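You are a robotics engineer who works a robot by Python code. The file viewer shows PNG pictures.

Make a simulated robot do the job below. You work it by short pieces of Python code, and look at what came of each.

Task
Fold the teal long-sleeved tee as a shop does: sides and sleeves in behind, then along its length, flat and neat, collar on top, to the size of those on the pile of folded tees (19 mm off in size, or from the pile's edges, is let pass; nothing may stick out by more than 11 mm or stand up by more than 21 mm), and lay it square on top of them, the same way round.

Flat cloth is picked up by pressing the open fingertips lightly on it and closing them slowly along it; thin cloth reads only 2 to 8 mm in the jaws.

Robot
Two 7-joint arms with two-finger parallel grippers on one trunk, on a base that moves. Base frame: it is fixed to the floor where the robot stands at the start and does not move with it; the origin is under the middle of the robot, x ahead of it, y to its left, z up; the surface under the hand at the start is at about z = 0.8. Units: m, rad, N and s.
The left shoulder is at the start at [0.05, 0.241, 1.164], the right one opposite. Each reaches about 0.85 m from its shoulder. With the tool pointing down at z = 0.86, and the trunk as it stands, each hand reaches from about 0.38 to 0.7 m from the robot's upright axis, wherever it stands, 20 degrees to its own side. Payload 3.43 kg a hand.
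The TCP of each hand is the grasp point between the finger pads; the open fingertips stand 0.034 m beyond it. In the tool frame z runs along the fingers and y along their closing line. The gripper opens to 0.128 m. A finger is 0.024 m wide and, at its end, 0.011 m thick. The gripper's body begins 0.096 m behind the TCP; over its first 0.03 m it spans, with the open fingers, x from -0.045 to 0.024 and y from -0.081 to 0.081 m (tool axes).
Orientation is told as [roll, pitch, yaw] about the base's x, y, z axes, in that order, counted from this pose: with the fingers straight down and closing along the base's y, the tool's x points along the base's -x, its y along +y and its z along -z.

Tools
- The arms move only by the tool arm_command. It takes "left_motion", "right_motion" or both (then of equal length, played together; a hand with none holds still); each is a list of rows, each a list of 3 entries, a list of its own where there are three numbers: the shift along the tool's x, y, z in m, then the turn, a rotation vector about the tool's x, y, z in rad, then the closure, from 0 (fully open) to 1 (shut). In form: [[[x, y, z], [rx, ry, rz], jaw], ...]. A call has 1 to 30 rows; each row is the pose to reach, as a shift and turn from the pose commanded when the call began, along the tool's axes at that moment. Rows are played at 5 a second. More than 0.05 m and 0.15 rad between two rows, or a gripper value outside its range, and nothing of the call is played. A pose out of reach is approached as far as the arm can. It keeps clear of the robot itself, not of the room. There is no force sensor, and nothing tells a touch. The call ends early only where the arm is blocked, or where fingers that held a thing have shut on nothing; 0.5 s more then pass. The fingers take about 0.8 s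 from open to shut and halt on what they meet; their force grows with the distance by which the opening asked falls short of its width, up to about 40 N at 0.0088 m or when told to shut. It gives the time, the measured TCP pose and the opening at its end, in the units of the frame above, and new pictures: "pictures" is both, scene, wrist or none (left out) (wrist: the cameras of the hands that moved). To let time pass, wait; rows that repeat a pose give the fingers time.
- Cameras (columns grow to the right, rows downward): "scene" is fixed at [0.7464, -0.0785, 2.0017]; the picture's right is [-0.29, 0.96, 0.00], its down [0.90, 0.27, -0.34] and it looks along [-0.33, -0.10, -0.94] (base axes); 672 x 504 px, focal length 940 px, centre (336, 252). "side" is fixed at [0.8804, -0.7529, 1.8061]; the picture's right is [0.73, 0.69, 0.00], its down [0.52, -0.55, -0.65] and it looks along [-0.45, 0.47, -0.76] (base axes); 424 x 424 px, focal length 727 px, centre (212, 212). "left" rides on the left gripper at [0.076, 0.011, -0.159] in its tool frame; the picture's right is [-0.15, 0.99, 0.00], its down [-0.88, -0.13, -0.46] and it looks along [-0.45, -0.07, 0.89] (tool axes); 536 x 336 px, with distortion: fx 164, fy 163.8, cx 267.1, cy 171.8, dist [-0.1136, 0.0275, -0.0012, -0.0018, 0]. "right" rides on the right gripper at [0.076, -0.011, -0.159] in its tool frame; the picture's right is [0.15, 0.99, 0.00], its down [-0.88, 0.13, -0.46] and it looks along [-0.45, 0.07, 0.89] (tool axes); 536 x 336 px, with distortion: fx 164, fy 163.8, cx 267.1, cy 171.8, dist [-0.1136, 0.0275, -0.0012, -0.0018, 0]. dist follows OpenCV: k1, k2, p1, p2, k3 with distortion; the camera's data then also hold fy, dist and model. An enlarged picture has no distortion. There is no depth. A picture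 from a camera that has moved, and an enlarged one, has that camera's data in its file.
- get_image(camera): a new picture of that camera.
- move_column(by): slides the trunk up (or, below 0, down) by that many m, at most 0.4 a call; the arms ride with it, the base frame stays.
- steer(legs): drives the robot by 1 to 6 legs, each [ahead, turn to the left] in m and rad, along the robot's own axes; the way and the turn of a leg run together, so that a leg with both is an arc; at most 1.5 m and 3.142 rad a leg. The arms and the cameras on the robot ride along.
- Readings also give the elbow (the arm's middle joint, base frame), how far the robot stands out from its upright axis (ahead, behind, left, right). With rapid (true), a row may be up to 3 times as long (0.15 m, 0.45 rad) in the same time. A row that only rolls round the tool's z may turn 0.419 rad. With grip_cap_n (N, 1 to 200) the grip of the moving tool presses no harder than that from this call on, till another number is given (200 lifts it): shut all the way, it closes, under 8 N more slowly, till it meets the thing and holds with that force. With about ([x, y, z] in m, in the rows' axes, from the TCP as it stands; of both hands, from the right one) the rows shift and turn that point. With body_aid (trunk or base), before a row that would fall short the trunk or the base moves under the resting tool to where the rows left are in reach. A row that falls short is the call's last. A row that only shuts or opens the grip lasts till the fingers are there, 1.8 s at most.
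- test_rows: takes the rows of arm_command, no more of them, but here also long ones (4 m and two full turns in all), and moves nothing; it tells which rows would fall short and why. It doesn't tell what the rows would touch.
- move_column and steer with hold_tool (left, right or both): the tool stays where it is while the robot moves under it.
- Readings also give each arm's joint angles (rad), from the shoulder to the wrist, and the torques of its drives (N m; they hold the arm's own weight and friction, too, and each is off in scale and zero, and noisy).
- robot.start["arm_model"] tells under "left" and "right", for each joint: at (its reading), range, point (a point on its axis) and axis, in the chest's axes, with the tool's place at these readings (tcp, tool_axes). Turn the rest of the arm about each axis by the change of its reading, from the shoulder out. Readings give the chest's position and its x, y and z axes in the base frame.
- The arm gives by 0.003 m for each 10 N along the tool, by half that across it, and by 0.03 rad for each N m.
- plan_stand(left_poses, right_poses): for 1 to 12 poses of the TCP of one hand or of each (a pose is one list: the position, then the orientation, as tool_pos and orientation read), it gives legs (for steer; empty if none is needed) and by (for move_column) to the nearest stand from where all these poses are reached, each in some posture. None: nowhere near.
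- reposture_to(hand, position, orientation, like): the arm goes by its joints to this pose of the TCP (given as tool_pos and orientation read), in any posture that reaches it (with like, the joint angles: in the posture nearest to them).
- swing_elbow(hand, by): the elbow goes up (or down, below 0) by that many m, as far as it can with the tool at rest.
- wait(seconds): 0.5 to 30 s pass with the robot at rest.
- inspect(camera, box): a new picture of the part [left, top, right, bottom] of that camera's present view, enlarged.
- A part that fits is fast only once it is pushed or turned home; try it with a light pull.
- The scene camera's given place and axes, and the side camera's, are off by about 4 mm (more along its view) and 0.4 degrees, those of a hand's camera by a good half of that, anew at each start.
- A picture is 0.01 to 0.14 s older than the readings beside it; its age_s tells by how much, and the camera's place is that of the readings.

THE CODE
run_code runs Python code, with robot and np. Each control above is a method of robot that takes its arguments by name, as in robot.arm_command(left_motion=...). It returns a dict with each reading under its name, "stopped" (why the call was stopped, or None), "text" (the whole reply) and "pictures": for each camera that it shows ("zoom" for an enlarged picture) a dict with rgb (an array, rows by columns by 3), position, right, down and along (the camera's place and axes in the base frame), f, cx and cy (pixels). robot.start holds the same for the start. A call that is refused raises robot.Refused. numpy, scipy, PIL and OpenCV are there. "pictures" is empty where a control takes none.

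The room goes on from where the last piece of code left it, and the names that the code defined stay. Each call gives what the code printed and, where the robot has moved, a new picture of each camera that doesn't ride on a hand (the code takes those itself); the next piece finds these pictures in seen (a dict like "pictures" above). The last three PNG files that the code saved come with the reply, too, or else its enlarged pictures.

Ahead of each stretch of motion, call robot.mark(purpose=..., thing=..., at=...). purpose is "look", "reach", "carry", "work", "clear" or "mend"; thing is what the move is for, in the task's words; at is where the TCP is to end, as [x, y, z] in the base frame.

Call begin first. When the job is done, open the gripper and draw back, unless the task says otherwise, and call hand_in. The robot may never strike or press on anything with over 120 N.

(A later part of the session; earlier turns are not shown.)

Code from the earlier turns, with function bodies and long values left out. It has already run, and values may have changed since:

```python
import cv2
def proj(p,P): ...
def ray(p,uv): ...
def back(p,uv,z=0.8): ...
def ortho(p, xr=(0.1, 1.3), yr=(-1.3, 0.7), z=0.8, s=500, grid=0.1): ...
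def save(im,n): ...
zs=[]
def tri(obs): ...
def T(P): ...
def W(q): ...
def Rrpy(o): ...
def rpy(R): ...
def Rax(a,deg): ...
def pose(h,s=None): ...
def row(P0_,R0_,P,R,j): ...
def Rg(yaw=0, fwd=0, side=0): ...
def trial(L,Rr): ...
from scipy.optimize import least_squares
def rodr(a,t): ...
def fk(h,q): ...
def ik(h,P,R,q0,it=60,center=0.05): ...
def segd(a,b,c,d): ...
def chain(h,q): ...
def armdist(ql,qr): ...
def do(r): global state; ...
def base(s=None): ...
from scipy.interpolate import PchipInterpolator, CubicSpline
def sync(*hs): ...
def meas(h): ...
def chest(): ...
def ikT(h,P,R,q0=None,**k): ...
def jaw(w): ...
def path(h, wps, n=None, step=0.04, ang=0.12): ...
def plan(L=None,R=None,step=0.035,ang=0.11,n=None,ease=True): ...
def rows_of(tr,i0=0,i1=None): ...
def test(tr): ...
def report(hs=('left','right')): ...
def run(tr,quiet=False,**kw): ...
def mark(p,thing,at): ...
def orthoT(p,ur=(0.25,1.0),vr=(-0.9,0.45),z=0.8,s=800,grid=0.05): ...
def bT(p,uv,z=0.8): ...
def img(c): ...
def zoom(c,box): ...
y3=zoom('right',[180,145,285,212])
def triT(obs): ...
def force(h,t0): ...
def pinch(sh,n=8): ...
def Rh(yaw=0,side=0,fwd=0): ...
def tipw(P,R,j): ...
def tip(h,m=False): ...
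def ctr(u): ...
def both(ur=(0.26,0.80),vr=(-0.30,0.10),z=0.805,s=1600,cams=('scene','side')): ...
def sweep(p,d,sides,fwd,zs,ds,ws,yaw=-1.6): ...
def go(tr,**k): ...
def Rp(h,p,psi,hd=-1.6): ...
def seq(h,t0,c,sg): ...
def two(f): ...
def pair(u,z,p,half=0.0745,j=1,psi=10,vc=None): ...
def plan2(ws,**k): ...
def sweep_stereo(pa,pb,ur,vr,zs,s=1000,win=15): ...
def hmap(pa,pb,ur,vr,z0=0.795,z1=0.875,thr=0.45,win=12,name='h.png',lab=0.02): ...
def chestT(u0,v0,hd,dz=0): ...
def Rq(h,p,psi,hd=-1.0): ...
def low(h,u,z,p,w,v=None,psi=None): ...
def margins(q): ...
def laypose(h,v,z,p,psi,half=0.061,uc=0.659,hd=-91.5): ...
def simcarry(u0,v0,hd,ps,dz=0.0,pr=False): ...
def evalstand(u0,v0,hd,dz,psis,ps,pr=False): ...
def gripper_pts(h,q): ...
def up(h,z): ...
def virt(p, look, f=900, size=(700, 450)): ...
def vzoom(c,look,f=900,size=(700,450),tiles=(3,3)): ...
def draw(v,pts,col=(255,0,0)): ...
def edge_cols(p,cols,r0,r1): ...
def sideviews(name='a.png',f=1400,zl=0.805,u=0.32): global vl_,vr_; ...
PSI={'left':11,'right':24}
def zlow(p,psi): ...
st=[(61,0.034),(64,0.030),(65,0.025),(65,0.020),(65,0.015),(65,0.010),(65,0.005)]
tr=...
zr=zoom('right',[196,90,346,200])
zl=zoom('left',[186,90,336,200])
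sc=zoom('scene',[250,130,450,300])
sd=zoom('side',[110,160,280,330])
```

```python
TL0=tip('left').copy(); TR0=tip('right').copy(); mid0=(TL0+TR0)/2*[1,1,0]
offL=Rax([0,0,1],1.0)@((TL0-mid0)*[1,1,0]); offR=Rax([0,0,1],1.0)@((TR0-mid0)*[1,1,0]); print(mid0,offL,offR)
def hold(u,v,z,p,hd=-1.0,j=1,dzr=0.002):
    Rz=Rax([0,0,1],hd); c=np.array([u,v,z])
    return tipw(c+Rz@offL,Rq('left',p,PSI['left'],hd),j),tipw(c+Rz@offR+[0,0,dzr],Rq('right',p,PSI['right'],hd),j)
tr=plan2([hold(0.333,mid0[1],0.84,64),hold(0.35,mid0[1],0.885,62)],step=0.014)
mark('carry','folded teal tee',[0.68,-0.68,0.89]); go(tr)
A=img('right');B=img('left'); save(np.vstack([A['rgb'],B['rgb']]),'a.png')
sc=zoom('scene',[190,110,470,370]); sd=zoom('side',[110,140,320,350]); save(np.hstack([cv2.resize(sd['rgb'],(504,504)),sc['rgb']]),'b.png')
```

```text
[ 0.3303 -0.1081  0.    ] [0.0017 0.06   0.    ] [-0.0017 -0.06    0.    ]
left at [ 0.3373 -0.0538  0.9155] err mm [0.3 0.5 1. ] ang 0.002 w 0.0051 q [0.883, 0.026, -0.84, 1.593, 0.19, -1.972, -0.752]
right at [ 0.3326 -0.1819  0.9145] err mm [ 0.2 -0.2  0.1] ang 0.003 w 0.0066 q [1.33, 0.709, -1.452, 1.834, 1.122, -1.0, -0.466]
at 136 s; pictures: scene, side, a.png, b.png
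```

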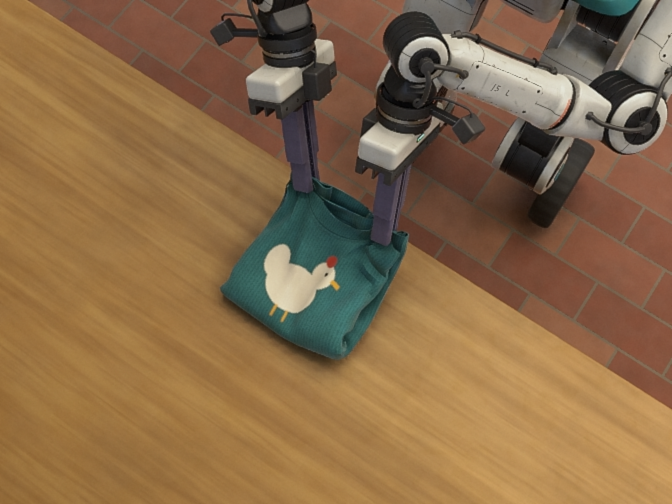

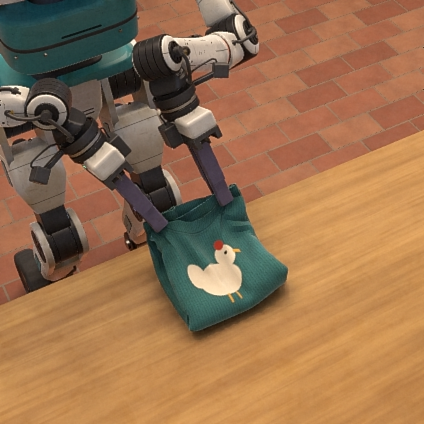

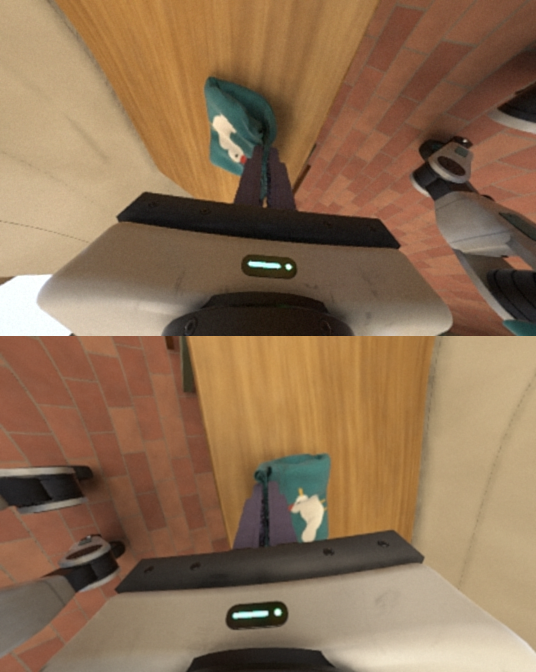

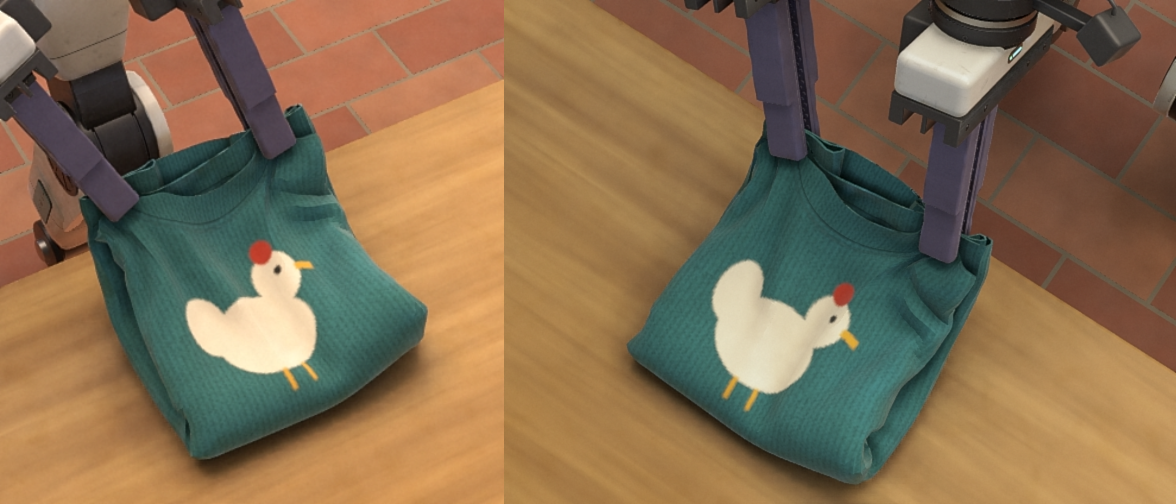

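```python
def laypose(h,v,z,p,psi,half=0.060,uc=0.659,hd=-91.5):
    sg=1 if h=='left' else -1
    R=Rq(h,p,psi,hd); return np.array([uc+sg*half,v,z])-0.034*R[:,2],R
res=[]
for dz in (0,0.05):
  for ps in [(55,55,55,55),(60,62,62,62)]:
    for hd,u0 in [(-8,0.135),(-15,0.125),(-22,0.11)]:
      for v0 in (-0.47,-0.51,-0.55,-0.59):
        res.append((round(float(evalstand(u0,v0,hd,dz,(11,24),ps)),2),dz,ps,hd,u0,v0))
res.sort(reverse=True)
for dz in (0,0.05):
    for r_ in [r_ for r_ in res if r_[1]==dz][:5]: print(r_)
def emul(stand,u,v,z,p,hd):
    # a hold pose wanted at that stand, as seen from the present stand
    u0,v0,h0=base(); d=Rax([0,0,1],h0-stand[2])@np.array([u-stand[0],v-stand[1],0])
    return hold(u0+d[0],v0+d[1],z,p,hd+h0-stand[2])
ST=(0.125,-0.55,-15)
end=emul(ST,0.659,-0.80,1.085,58,-91.5)
ws_=[hold(0.40,-0.108,0.95,54),hold(0.45,-0.11,1.02,48),hold(0.44,-0.14,1.07,48,-25),hold(0.40,-0.19,1.085,53,-52),end]
tr=plan2(ws_,step=0.025,ang=0.07); print(len(tr['left']),end[0][0],end[1][0])
t2=plan2(ws_+[emul(ST,0.659,-0.815,1.04,58,-91.5),emul(ST,0.659,-0.75,0.97,58,-91.5),emul(ST,0.659,-0.68,0.865,58,-91.5),emul(ST,0.659,-0.63,0.87,58,-91.5)],step=0.045,ang=0.14,ease=False)
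print(len(t2['left']),robot.test_rows(**rows_of(t2))['text'])
```

```text
(0.2, 0, (55, 55, 55, 55), -15, 0.125, -0.51)
(0.19, 0, (60, 62, 62, 62), -8, 0.135, -0.59)
(0.19, 0, (60, 62, 62, 62), -15, 0.125, -0.55)
(0.19, 0, (55, 55, 55, 55), -8, 0.135, -0.55)
(0.17, 0, (60, 62, 62, 62), -22, 0.11, -0.51)
(0.21, 0.05, (55, 55, 55, 55), -8, 0.135, -0.55)
(0.21, 0.05, (55, 55, 55, 55), -15, 0.125, -0.51)
(0.2, 0.05, (55, 55, 55, 55), -22, 0.11, -0.47)
(0.19, 0.05, (60, 62, 62, 62), -8, 0.135, -0.59)
(0.19, 0.05, (60, 62, 62, 62), -15, 0.125, -0.55)
29 [ 0.4136 -0.1776  1.1133] [ 0.2894 -0.2063  1.1133]
22 every row is in reach
at 136 s; pictures: scene, side
```

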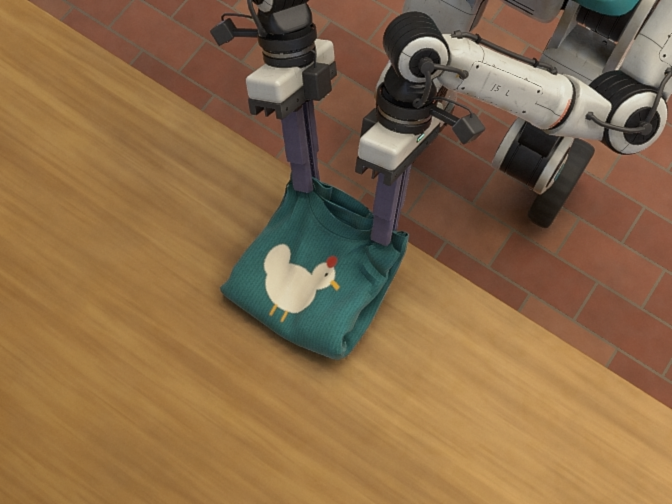

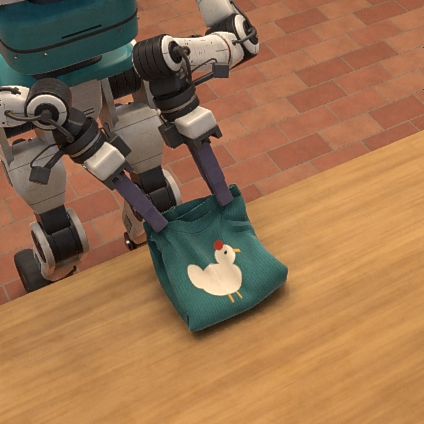

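```python
def holdpath(keys,step=0.025,deg=4.5):
    K=np.array(keys,float); d=np.maximum(np.linalg.norm(np.diff(K[:,:3],axis=0),axis=1)/step,np.abs(np.diff(K[:,3:5],axis=0)).max(1)/deg); d=np.maximum(d,0.3)
    t=np.r_[0,np.cumsum(d)]; N=int(np.ceil(t[-1]*1.15)); s=np.arange(1,N+1)/N
    a=0.15; vv=1/(1-a); s=np.where(s<a,vv*s*s/(2*a),np.where(s>1-a,1-vv*(1-s)**2/(2*a),vv*(s-a/2)))
    X=PchipInterpolator(t/t[-1],K)(np.clip(s,0,1)); ws=[hold(*x) for x in X]
    return {'left':[w[0] for w in ws],'right':[w[1] for w in ws]}
u0,v0,h0=base(); ST=(0.125,-0.54,-15)
d=Rax([0,0,1],h0-ST[2])@np.array([0.659-ST[0],-0.79-ST[1],0]); endk=(u0+d[0],v0+d[1],1.09,57,-91.5+h0-ST[2]); print(endk)
tr=holdpath([(0.35,mid0[1],0.885,62,-1),(0.40,-0.108,0.95,54,-1),(0.45,-0.11,1.02,48,-1),(0.44,-0.14,1.07,48,-25),(0.40,-0.18,1.087,53,-52),endk],step=0.028,deg=5)
print(len(tr['left'])); go(tr)
A=img('right');B=img('left'); save(np.vstack([A['rgb'],B['rgb']]),'a.png')
```

```text
(np.float64(0.3654984311355429), np.float64(-0.20603150593935554), 1.09, 57, np.float64(-75.99174780707148))
25
left at [ 0.4133 -0.1771  1.1178] err mm [-0.2 -0.1 -0.2] ang 0.006 w 0.0051 q [1.449, -0.106, -0.609, 0.963, 0.925, -1.63, -2.059]
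right at [ 0.2898 -0.2054  1.1175] err mm [ 0.4  0.4 -0.5] ang 0.005 w 0.0066 q [2.068, 0.253, -1.691, 1.723, 1.421, -1.84, 0.988]
at 141 s; pictures: scene, side, a.png
```

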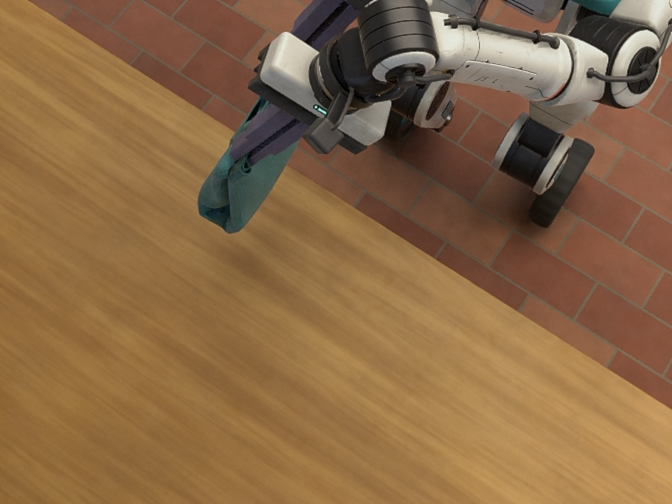

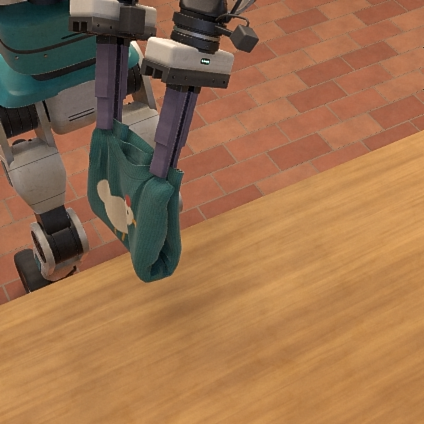

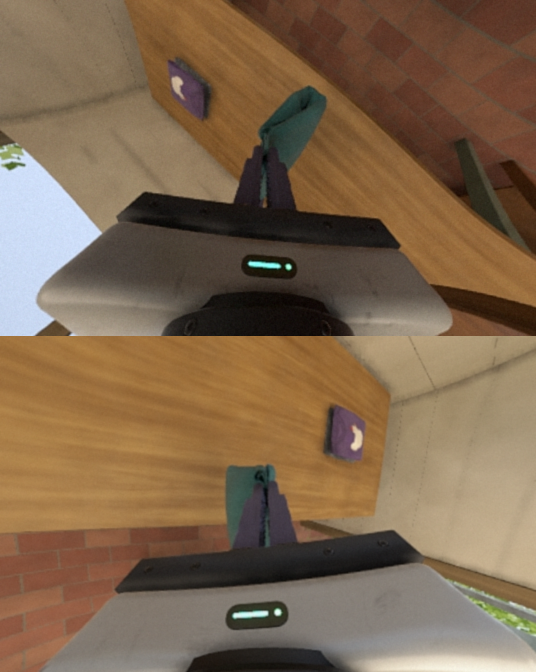

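```python
A=img('right');B=img('left'); S=img('scene'); SD=img('side')
pr1=zoom('right',[155,52,225,125]); pl1=zoom('left',[312,62,382,132])
save(np.vstack([pr1['rgb'],pl1['rgb']]),'a.png')
sc=zoom('scene',[170,80,380,250]); sd=zoom('side',[50,110,230,290]); save(np.hstack([cv2.resize(sd['rgb'],(504,504)),sc['rgb']]),'b.png')
print(triT([(S,(231,232)),(SD,(160,280))]),triT([(A,(312,88)),(SD,(92,218))]))
```

```text
(array([ 0.4486, -0.2149,  0.8862]), np.float64(0.0016)) (array([ 0.2917, -0.2592,  0.9026]), np.float64(0.0009))
at 143 s; pictures: a.png, b.png
```

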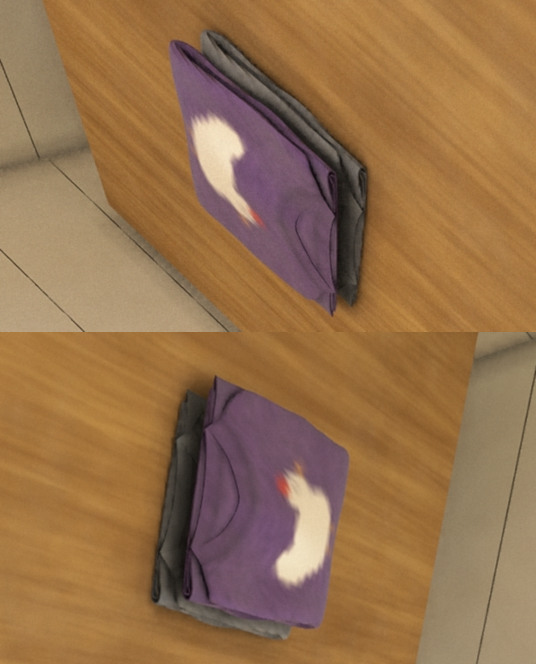

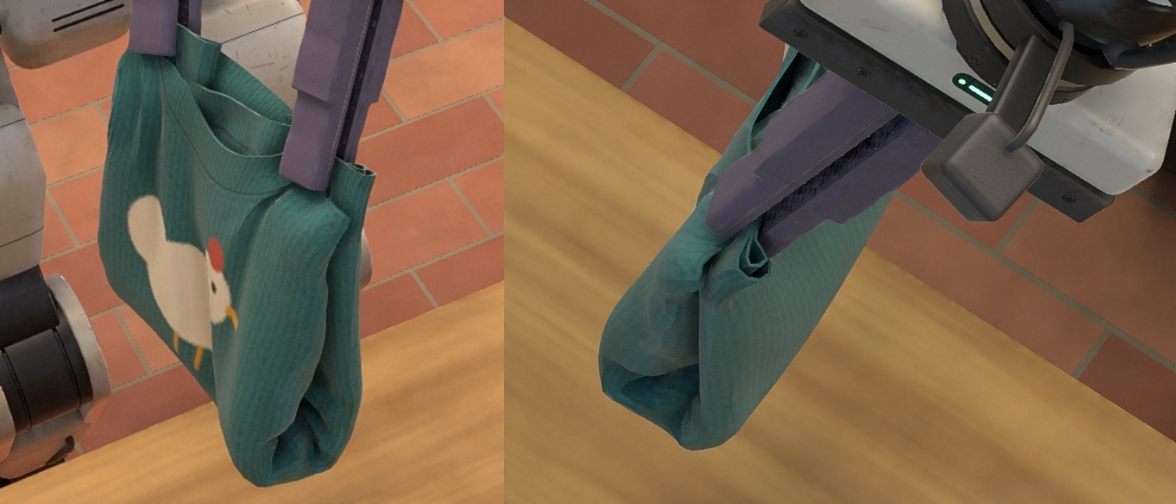

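```python
print('near fold',triT([(pr1,(173,42)),(pl1,(320,294)),(zs[0],(141,62))]))
print('far fold',triT([(pl1,(349,120)),(zs[3],(190,195)),(pr1,(200,205))]))
print('near collar',triT([(pr1,(333,172)),(pl1,(186,265)),(y3,(327,64)),(zs[1],(357,193))]))
print('far collar',triT([(pr1,(331,316)),(pl1,(216,44)),(zs[2],(362,288))]))
def fwdsim(legs,s):
    u,v,h=s[0],s[1],np.radians(s[2]); out=[]
    for a,t in legs:
        for k in range(50):
            h+=t/100; u+=a/50*np.cos(h); v+=a/50*np.sin(h); h+=t/100; out.append((u,v,np.degrees(h)))
    return np.array(out)
s0=base()
def legs_of(x): return [[0.14,x[0]],[x[1],np.radians(ST[2]-s0[2])-x[0]]]
x=least_squares(lambda x:fwdsim(legs_of(x),s0)[-1,:2]-ST[:2],[-1.6,0.5]).x; legs=[[float(a),float(b)] for a,b in legs_of(x)]; print(legs)
o=fwdsim(legs,s0); hh=np.radians(o[:,2]); print('hip gap',(0.305+0.028*(o[:,1]+0.1)-(o[:,0]+0.1*np.cos(hh)+0.22*np.abs(np.sin(hh)))).min())
mark('carry','folded teal tee',[0.659,-0.77,1.118])
r=do(robot.steer(legs=legs)); print(r['text']); print(base()); sync(); report()
A=img('right');B=img('left'); save(cv2.resize(np.vstack([A['rgb'],B['rgb']]),None,fx=1.5,fy=1.5),'a.png')
```

```text
near fold (array([ 0.5777, -0.8617,  0.8375]), np.float64(0.0023))
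far fold (array([ 0.7543, -0.8576,  0.8439]), np.float64(0.0032))
near collar (array([ 0.572 , -0.6449,  0.8305]), np.float64(0.0049))
far collar (array([ 0.7742, -0.6565,  0.8226]), np.float64(0.0035))
[[0.14, -1.6141454586547657], [0.4597604495852093, 1.343475396658532]]
hip gap 0.014147227448542021
time_s: 150.7
left_tool_pos: [0.4645, -0.9414, 1.1177]
left_orientation: [0.586, 0.161, 2.943]
left_gripper_width: 0.0051
left_joint angles: [1.452, -0.108, -0.611, 0.96, 0.923, -1.63, -2.061]
left_joint torques: [18.17, -1.88, 2.55, 4.44, 0.08, 0.54, 0.06]
left_elbow: [0.373, -0.574, 1.142]
right_tool_pos: [0.3434, -0.9003, 1.1173]
right_orientation: [-0.62, -0.347, -0.066]
right_gripper_width: 0.0062
right_joint angles: [2.066, 0.257, -1.686, 1.728, 1.419, -1.843, 0.99]
right_joint torques: [13.55, 1.01, 5.71, -2.25, -0.64, -0.29, 0.01]
right_elbow: [0.082, -0.979, 1.305]
trunk travel left (down, up): [-0.334, 0.067]
robot x, y, heading: [-0.0321, -0.5553, -0.544]
stands out: [0.66, 0.28, 0.3, 0.35]
chest position: [-0.0332, -0.5564, 1.1623]
chest axes: [[0.8536, -0.5209, -0.0004], [0.5209, 0.8536, 0.0], [0.0003, -0.0002, 1.0]]
cut short: leg 2
(np.float64(0.12362512207480698), np.float64(-0.5423147879156432), np.float64(-15.018904055116788))
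left at [ 0.708  -0.775   1.1177] err mm [0. 0. 0.] ang 0.0 w 0.0051 q [1.452, -0.108, -0.611, 0.96, 0.923, -1.63, -2.061]
right at [ 0.5803 -0.7693  1.1173] err mm [0. 0. 0.] ang 0.0 w 0.0062 q [2.066, 0.257, -1.686, 1.728, 1.419, -1.843, 0.99]
at 151 s; pictures: scene, side, a.png
```

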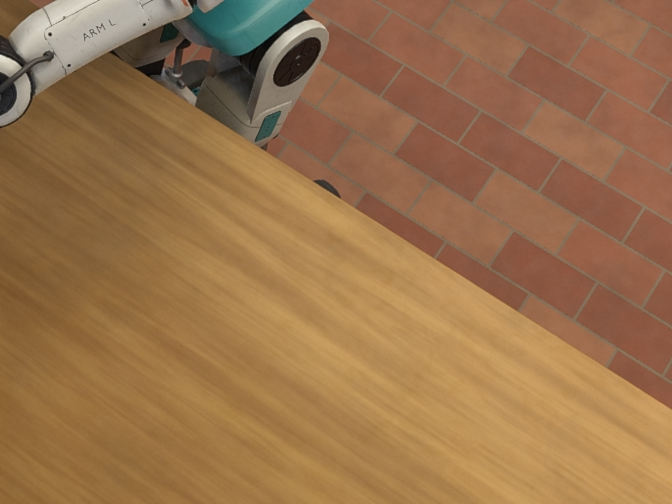

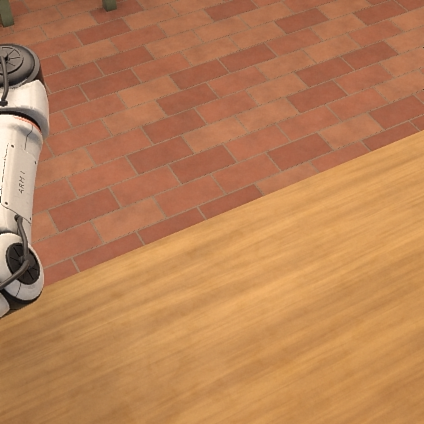

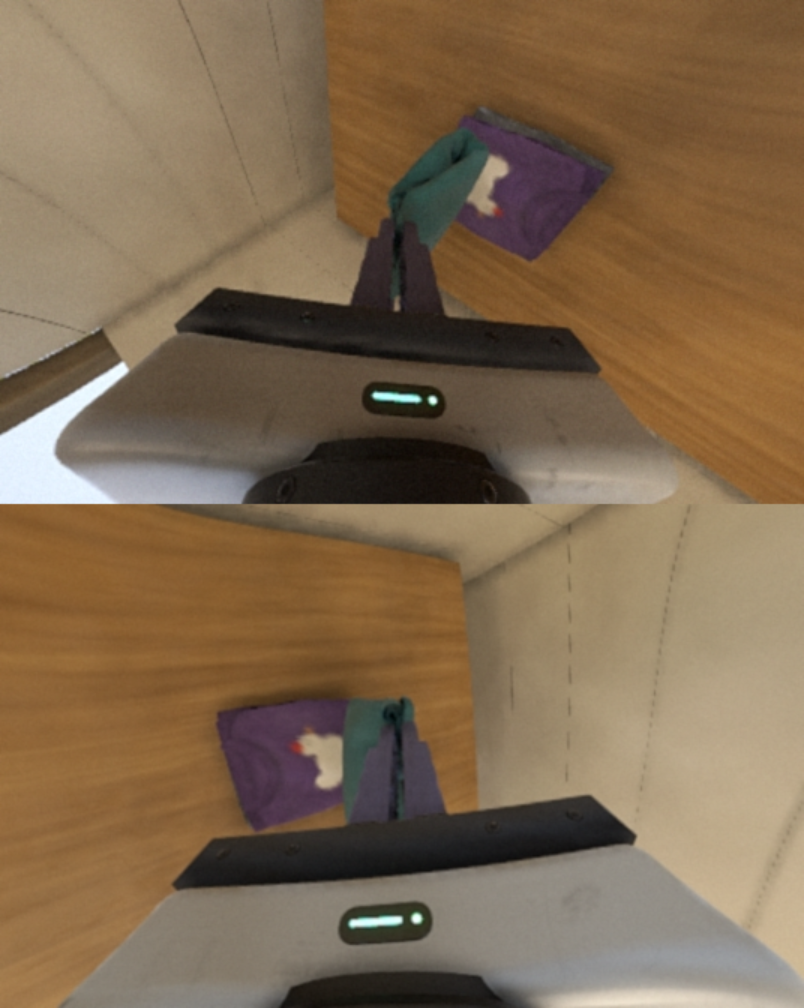

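```python
pr2=zoom('right',[285,60,420,185]); pl2=zoom('left',[135,118,265,228])
save(np.vstack([pr2['rgb'],pl2['rgb']]),'a.png')
save(both(cams=(pr2,pl2),ur=(0.52,0.80),vr=(-0.90,-0.60),z=0.84,s=2000),'b.png')
```

```text
at 154 s; pictures: a.png, b.png
```

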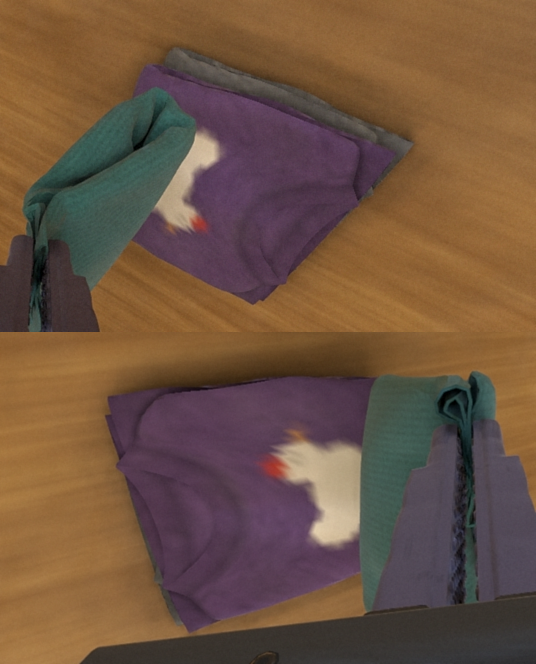

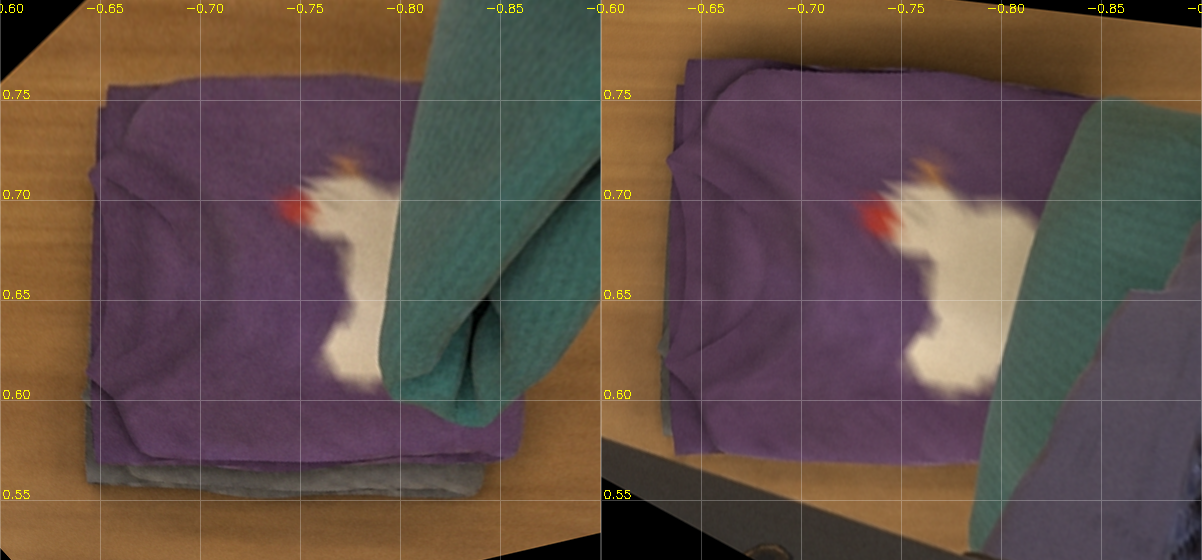

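```python
m=(tip('left')+tip('right'))/2; print(m)
UC=0.662; HD=-90.7
k0=(m[0],m[1],m[2]-0.001,57,-91.5)
keys=[k0,(UC,-0.845,1.082,55,HD),(UC,-0.866,1.052,54,HD)]
rest=[(UC,-0.845,1.035,54,HD),(UC,-0.795,1.008,55,HD),(UC,-0.735,0.953,56,HD),(UC,-0.696,0.895,57,HD),(UC,-0.68,0.859,57,HD)]
t2=holdpath(keys+rest+[(UC,-0.63,0.865,57,HD)],step=0.025); print(len(t2['left']),robot.test_rows(**rows_of(t2))['text'])
mark('carry','folded teal tee',[UC,-0.66,0.887])
go(holdpath(keys,step=0.016))
A=img('right');B=img('left')
pr3=zoom('right',[250,50,440,200]); pl3=zoom('left',[100,105,300,228]); save(np.vstack([pr3['rgb'],pl3['rgb']]),'a.png')
save(both(cams=(pr3,pl3),ur=(0.52,0.80),vr=(-0.92,-0.62),z=0.85,s=2000),'b.png')
```

```text
[ 0.6539 -0.79    1.0905]
20 every row is in reach
left at [ 0.716  -0.8486  1.0786] err mm [ 0.2  0.1 -0.4] ang 0.005 w 0.0051 q [1.496, -0.284, -0.627, 0.613, 0.887, -1.372, -2.149]
right at [ 0.5883 -0.845   1.0785] err mm [-0.1  0.1 -0.6] ang 0.005 w 0.0062 q [2.054, 0.433, -1.84, 1.838, 1.306, -1.717, 0.925]
at 158 s; pictures: scene, side, a.png, b.png
```

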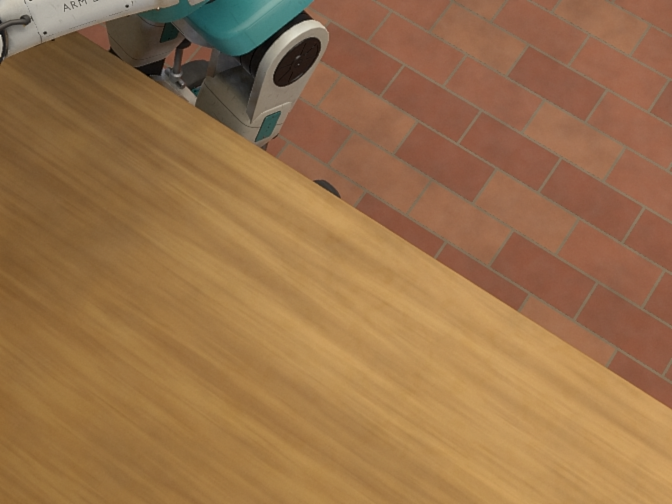

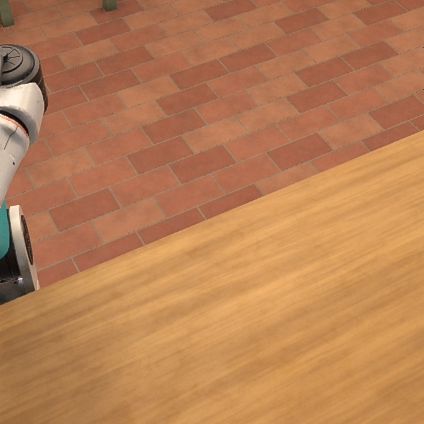

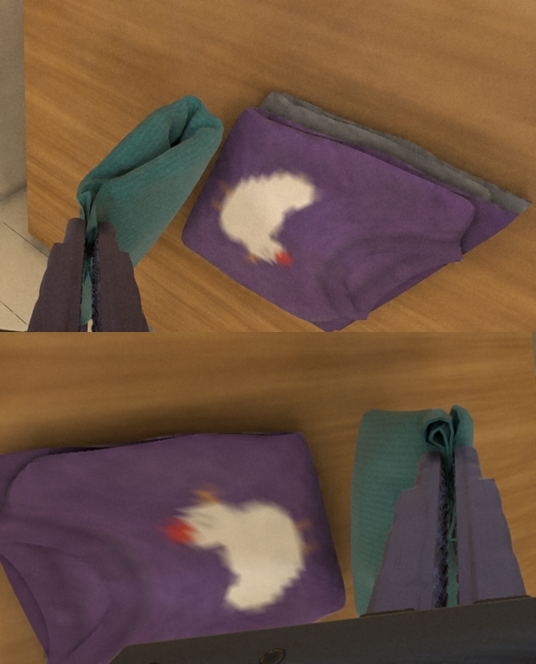

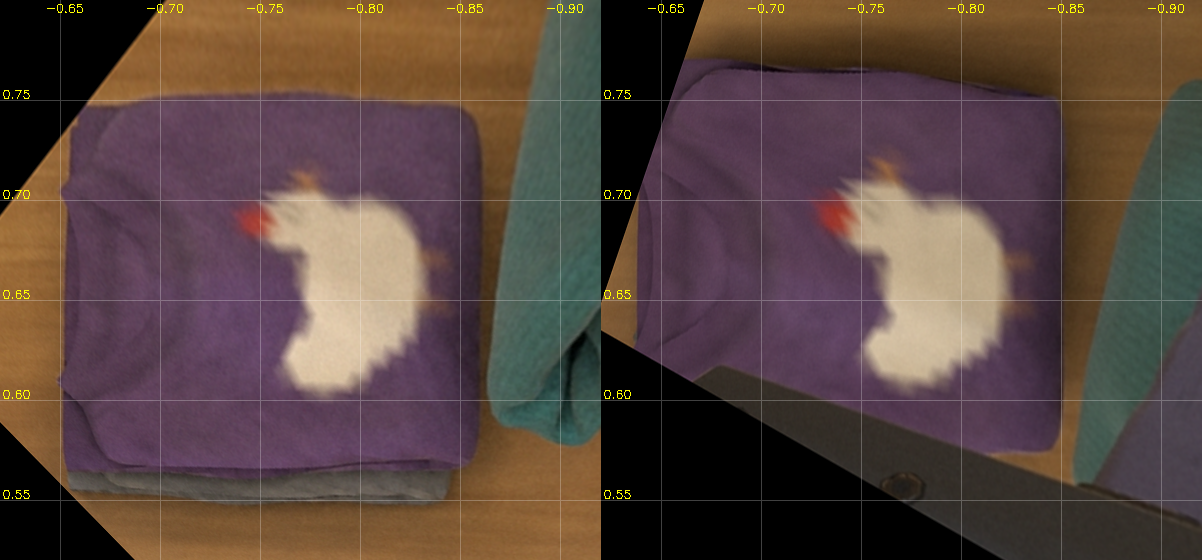

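```python
UC=0.660
keys=[(0.662,-0.866,1.052,54,HD),(UC,-0.846,1.046,54,HD),(UC,-0.826,1.026,54,HD),(UC,-0.785,0.995,55,HD),(UC,-0.735,0.947,56,HD),(UC,-0.699,0.893,57,HD),(UC,-0.684,0.860,57,HD)]
go(holdpath(keys,step=0.016))
A=img('right');B=img('left'); save(cv2.resize(np.vstack([A['rgb'],B['rgb']]),None,fx=1.5,fy=1.5),'a.png')
save(both(cams=(A,B),ur=(0.52,0.80),vr=(-0.92,-0.60),z=0.85,s=2000),'b.png')
```

```text
left at [ 0.7132 -0.6692  0.8913] err mm [-0.6 -1.1  3.3] ang 0.015 w 0.0051 q [0.866, 0.236, -0.648, 1.396, 0.888, -1.398, -2.175]
right at [ 0.5863 -0.6647  0.891 ] err mm [-0.  -0.3  3. ] ang 0.012 w 0.0066 q [1.681, -0.141, -1.979, 1.539, 1.182, -1.646, 1.346]
at 164 s; pictures: scene, side, a.png, b.png
```

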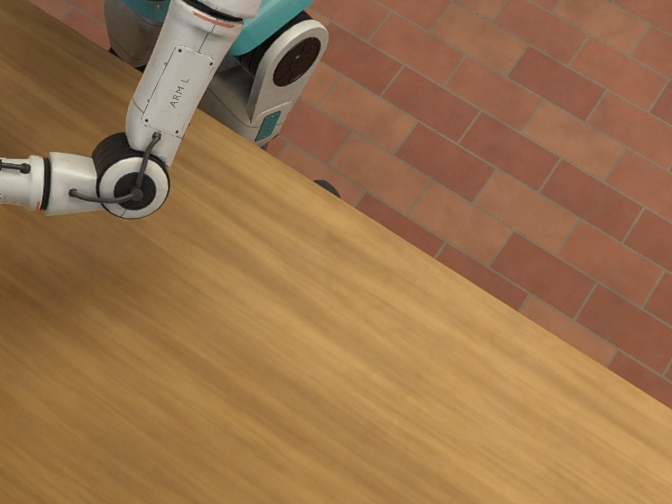

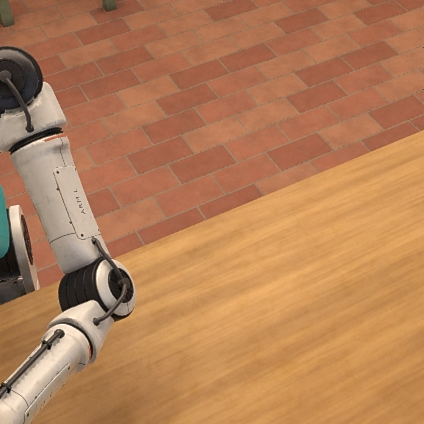

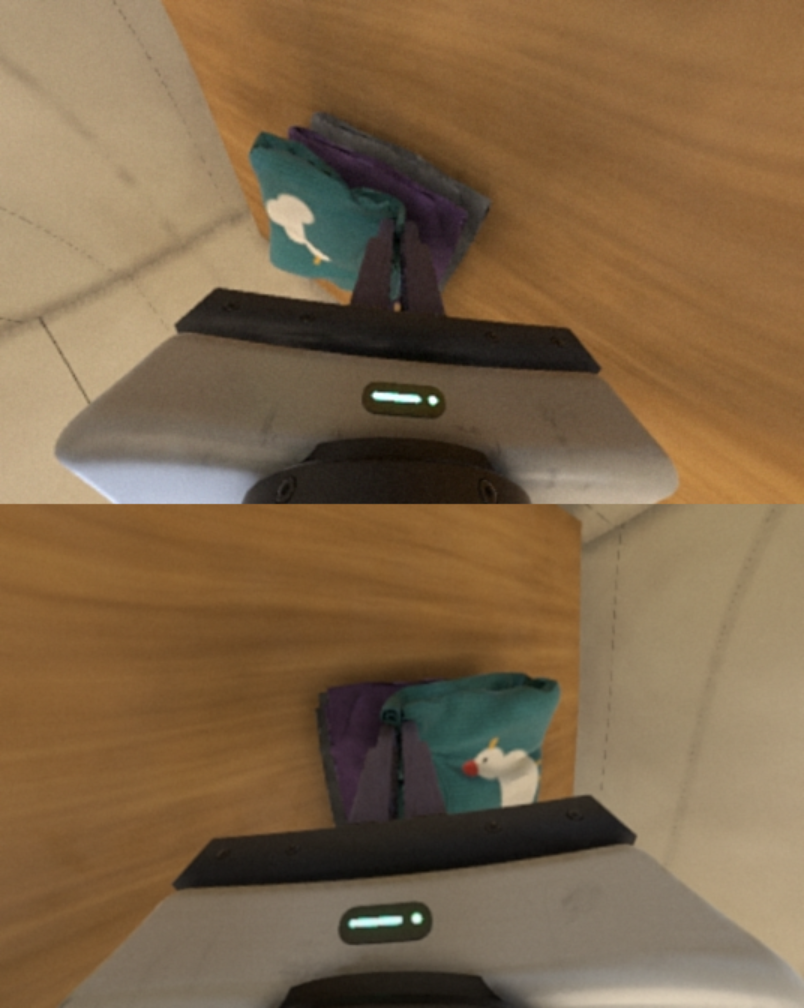

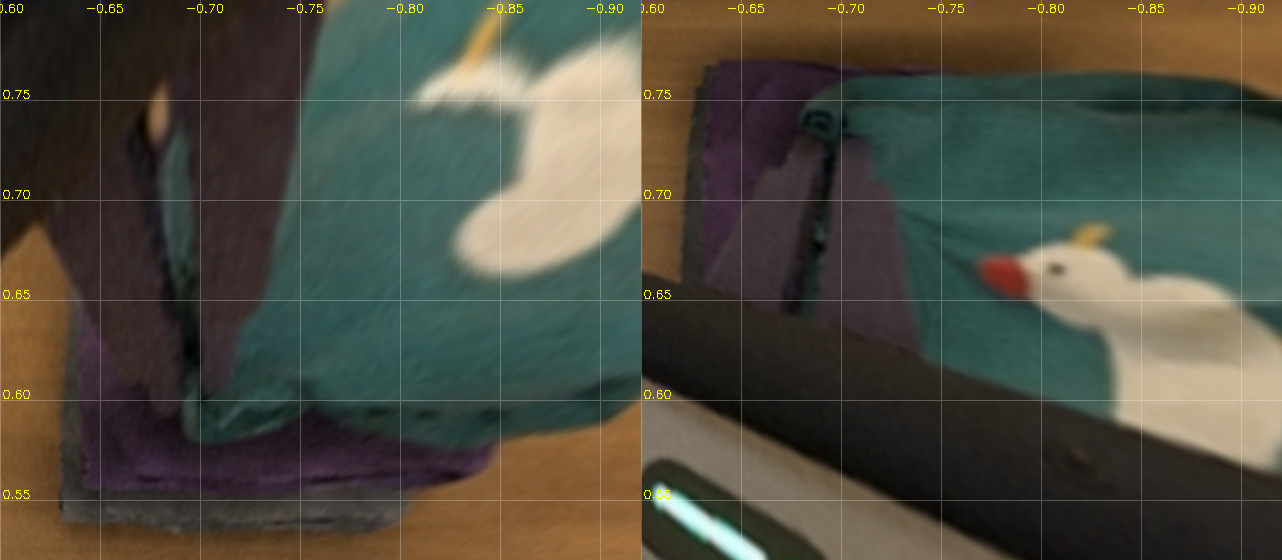

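```python
pr4=zoom('right',[155,65,335,205]); pl4=zoom('left',[200,100,385,215]); save(cv2.resize(np.vstack([pr4['rgb'],pl4['rgb']]),None,fx=1.6,fy=1.6,interpolation=cv2.INTER_CUBIC),'a.png')
vr_=vzoom('right',[0.60,-0.76,0.86],f=800,size=(900,500),tiles=(3,2)); save(vr_['rgb'],'b.png')
print(T(pr4['position']),T(pl4['position']))
```

```text
[ 0.4518 -0.6103  0.9909] [ 0.7588 -0.5838  1.0409]
at 169 s; pictures: a.png, b.png
```

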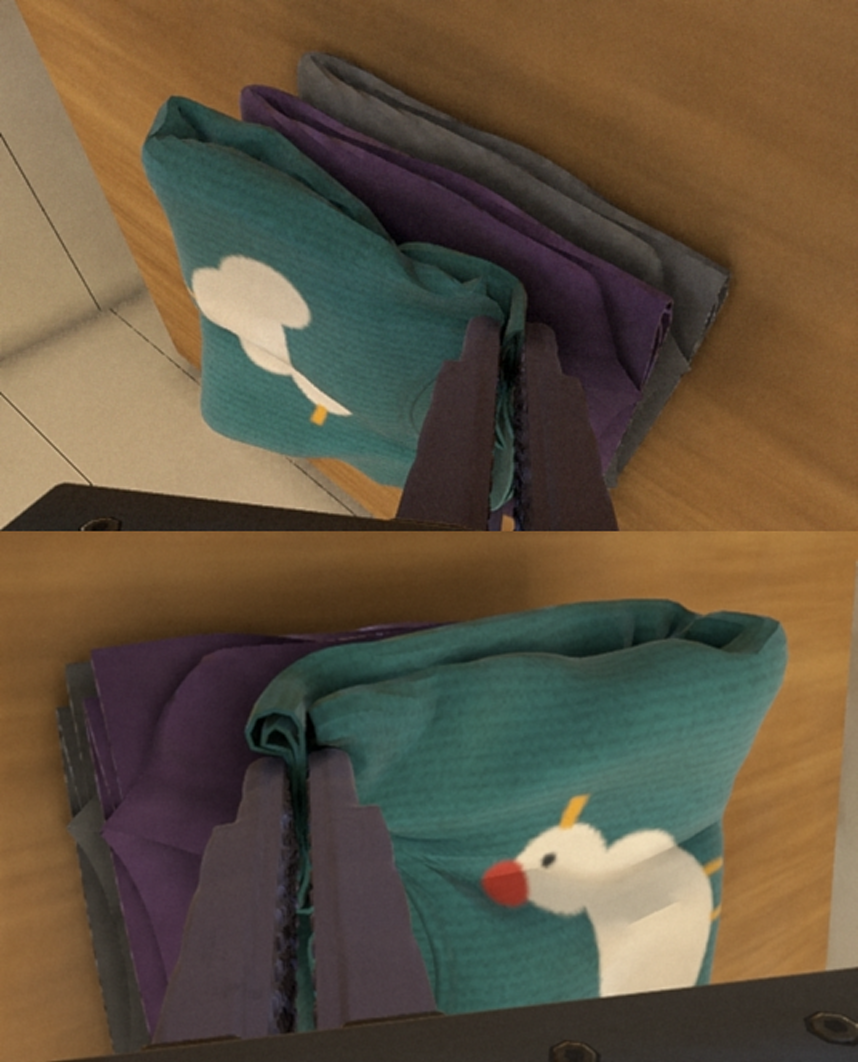

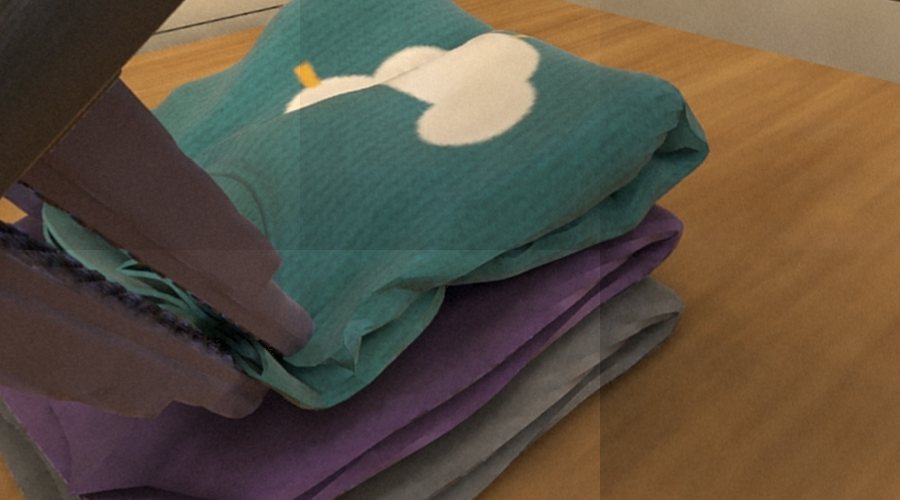

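```python
f_=lambda x,y,o=0:(x/1.6,(y-o)/1.6)
print('beak',triT([(pr4,f_(318,422)),(pl4,f_(583,797,531))]))
print('far fold corner',triT([(pr4,f_(204,420)),(pl4,f_(785,640,531))]))
print('foot',triT([(pr4,f_(190,292)),(pl4,f_(722,862,531))]))
print('near corner',[bT(vr_,[[709,150]],z) for z in (0.865,0.875)],'pile',[bT(vr_,[[683,228]],z) for z in (0.835,0.845)])
print('near side',bT(vr_,[[610,243],[520,275],[330,408]],0.855),'pile side',bT(vr_,[[600,290],[500,360],[400,425]],0.838))
print('far side',bT(pl4,[f_(300,660,531),f_(450,622,531),f_(650,600,531)],0.86),'pile',bT(pl4,[f_(92,650,531),f_(300,630,531)],0.83))
```

```text
beak (array([ 0.7004, -0.7799,  0.8895]), np.float64(0.0007))
far fold corner (array([ 0.7399, -0.8553,  0.9155]), np.float64(0.0001))
foot (array([ 0.6562, -0.8569,  0.8947]), np.float64(0.0002))
near corner [array([[ 0.5754, -0.8725,  0.865 ]]), array([[ 0.5656, -0.8517,  0.875 ]])] pile [array([[ 0.5757, -0.8634,  0.835 ]]), array([[ 0.5677, -0.8471,  0.845 ]])]
near side [[ 0.5716 -0.8055  0.855 ]
 [ 0.5802 -0.7705  0.855 ]
 [ 0.575  -0.6931  0.855 ]] pile side [[ 0.5713 -0.8025  0.838 ]
 [ 0.5709 -0.7517  0.838 ]
 [ 0.5719 -0.7126  0.838 ]]
far side [[ 0.7584 -0.6963  0.86  ]
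 [ 0.7628 -0.7562  0.86  ]
 [ 0.7599 -0.8661  0.86  ]] pile [[ 0.7702 -0.6456  0.83  ]
 [ 0.768  -0.7167  0.83  ]]
at 169 s; pictures: none, as the robot has not moved
```

```python
tr=holdpath([(UC,-0.684,0.860,57,HD),(UC+0.0005,-0.681,0.865,54,HD),(UC+0.001,-0.678,0.8655,50,HD)],step=0.004,deg=2.5)
def rel(dv,z,p,w):
    out=[]
    for x,h in zip(hold(UC+0.001,-0.678+dv,z,p,HD),('left','right')):
        P,R,_=x; n=R[:,1] if h=='left' else -R[:,1]
        out.append((P+n*(w-0.006)/2,R,jaw(w)))
    return out
st=[(0,0.8655,50,0.014),(0.002,0.8655,50,0.02),(0.008,0.8655,52,0.022),(0.017,0.865,56,0.022),(0.028,0.8645,60,0.022),(0.040,0.864,63,0.022),(0.052,0.865,65,0.022),(0.062,0.873,65,0.022),(0.066,0.895,65,0.02),(0.066,0.925,65,0.016)]
ws_=[rel(*s) for s in st]
tr['left']+=[w[0] for w in ws_]; tr['right']+=[w[1] for w in ws_]
mark('clear','folded teal tee',tr['right'][-1][0]); go(tr)
pr4=zoom('right',[130,55,300,205]); pl4=zoom('left',[225,100,405,215]); save(cv2.resize(np.vstack([pr4['rgb'],pl4['rgb']]),None,fx=1.6,fy=1.6,interpolation=cv2.INTER_CUBIC),'a.png')
vr_=vzoom('right',[0.63,-0.75,0.865],f=900,size=(900,500),tiles=(3,2)); save(vr_['rgb'],'b.png')
```

```text
left at [ 0.714  -0.6045  0.9581] err mm [-0.6  0.3  0.7] ang 0.004 w 0.0164 q [1.002, 0.342, -0.634, 1.511, 0.962, -1.672, -2.122]
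right at [ 0.5874 -0.6003  0.9581] err mm [0.1 0.5 0.8] ang 0.002 w 0.0156 q [1.763, -0.192, -1.777, 1.484, 1.288, -1.684, 1.312]
at 173 s; pictures: scene, side, a.png, b.png
```

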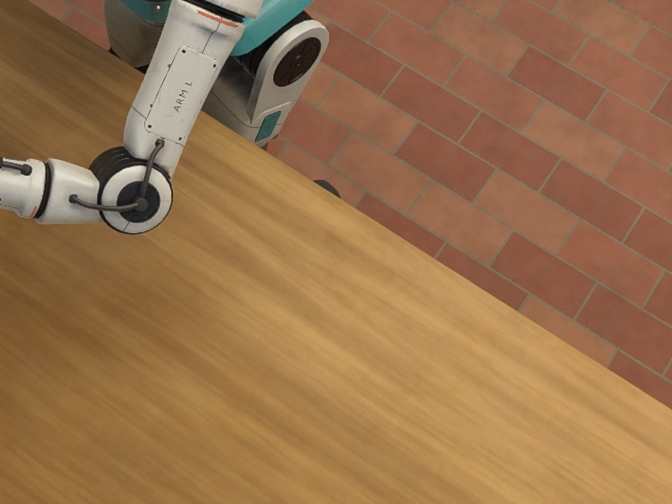

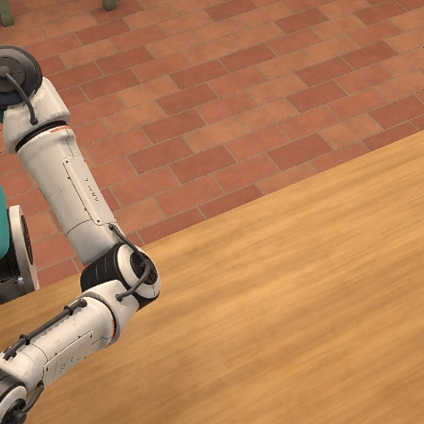

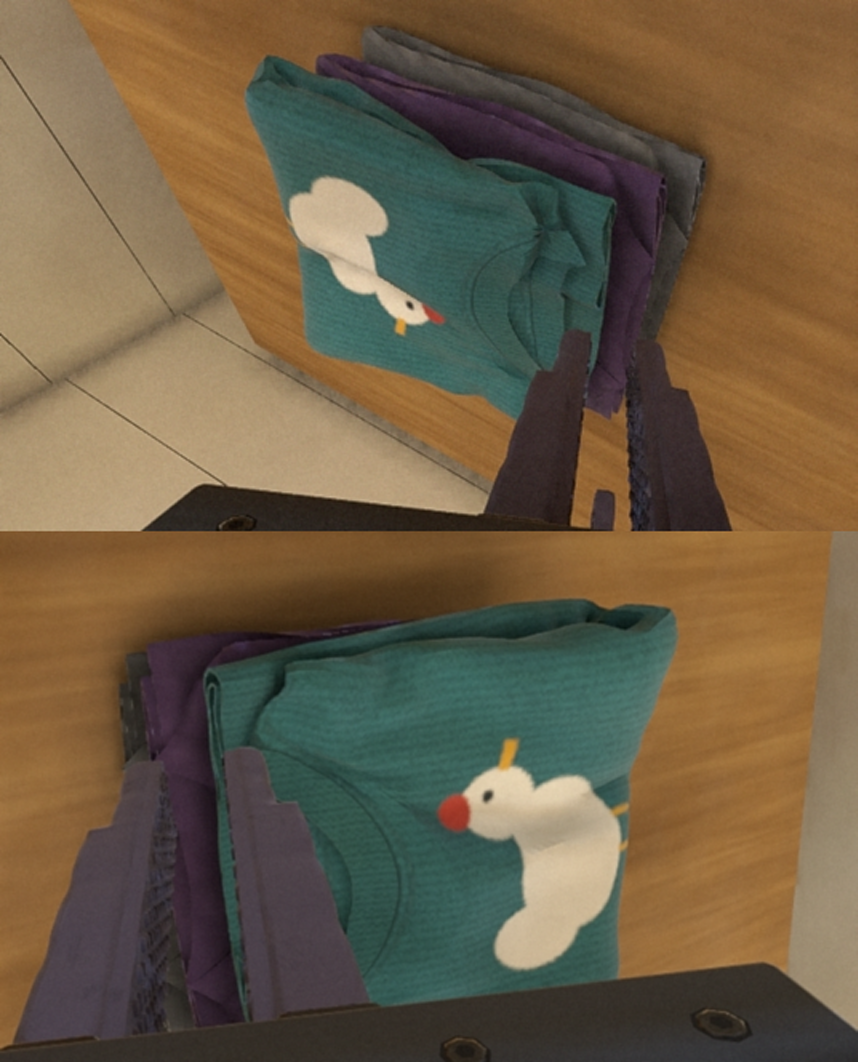

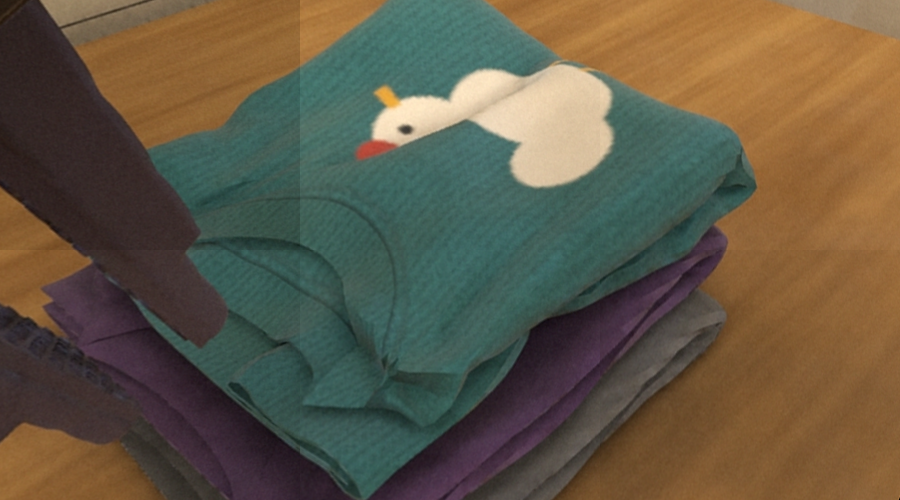

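```python
def hires(c,look=(0.665,-0.75,0.875),f=1300,size=(1300,1100),tiles=(4,4)): return vzoom(c,look,f=f,size=size,tiles=tiles)
HR=hires('right'); HL=hires('left')
save(np.hstack([orthoT(HR,ur=(0.54,0.79),vr=(-0.89,-0.62),z=0.88,s=2200),orthoT(HL,ur=(0.54,0.79),vr=(-0.89,-0.62),z=0.88,s=2200)]),'a.png')
def stereo2(pa,pb,ur,vr,zs,s=1600,sig=7,offs=(-3,-2,-1,0,1,2,3),axis=1):
    def prep(p,z):
        a=np.log(cv2.cvtColor(orthoT(p,ur=ur,vr=vr,z=z,s=s,grid=0),cv2.COLOR_RGB2GRAY).astype(np.float32)+5)
        return cv2.GaussianBlur(a,(0,0),0.7)-cv2.GaussianBlur(a,(0,0),3)
    f=lambda x:cv2.GaussianBlur(x,(0,0),sig); C=[]
    for z in zs:
        a=prep(pa,z); b=prep(pb,z); fa=f(a*a); cc=[]
        for o in offs:
            bb=np.roll(b,o,axis); cc.append(f(a*bb)/np.sqrt(fa*f(bb*bb)+1e-10))
        C.append(cc)
    return np.array(C,dtype=np.float32)
ur=(0.55,0.78); vr=(-0.88,-0.63); zs_=np.arange(0.85,0.925,0.0007)
offs=list(range(-12,13,2)); C=stereo2(HR,HL,ur,vr,zs_,offs=offs)
print([ (o,round(float(C[:,i].max(0)[80:300,60:340].mean()),3)) for i,o in enumerate(offs)])
```

```text
[(-12, 0.317), (-10, 0.321), (-8, 0.327), (-6, 0.329), (-4, 0.333), (-2, 0.355), (0, 0.381), (2, 0.399), (4, 0.386), (6, 0.353), (8, 0.327), (10, 0.318), (12, 0.316)]
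at 173 s; pictures: a.png
```

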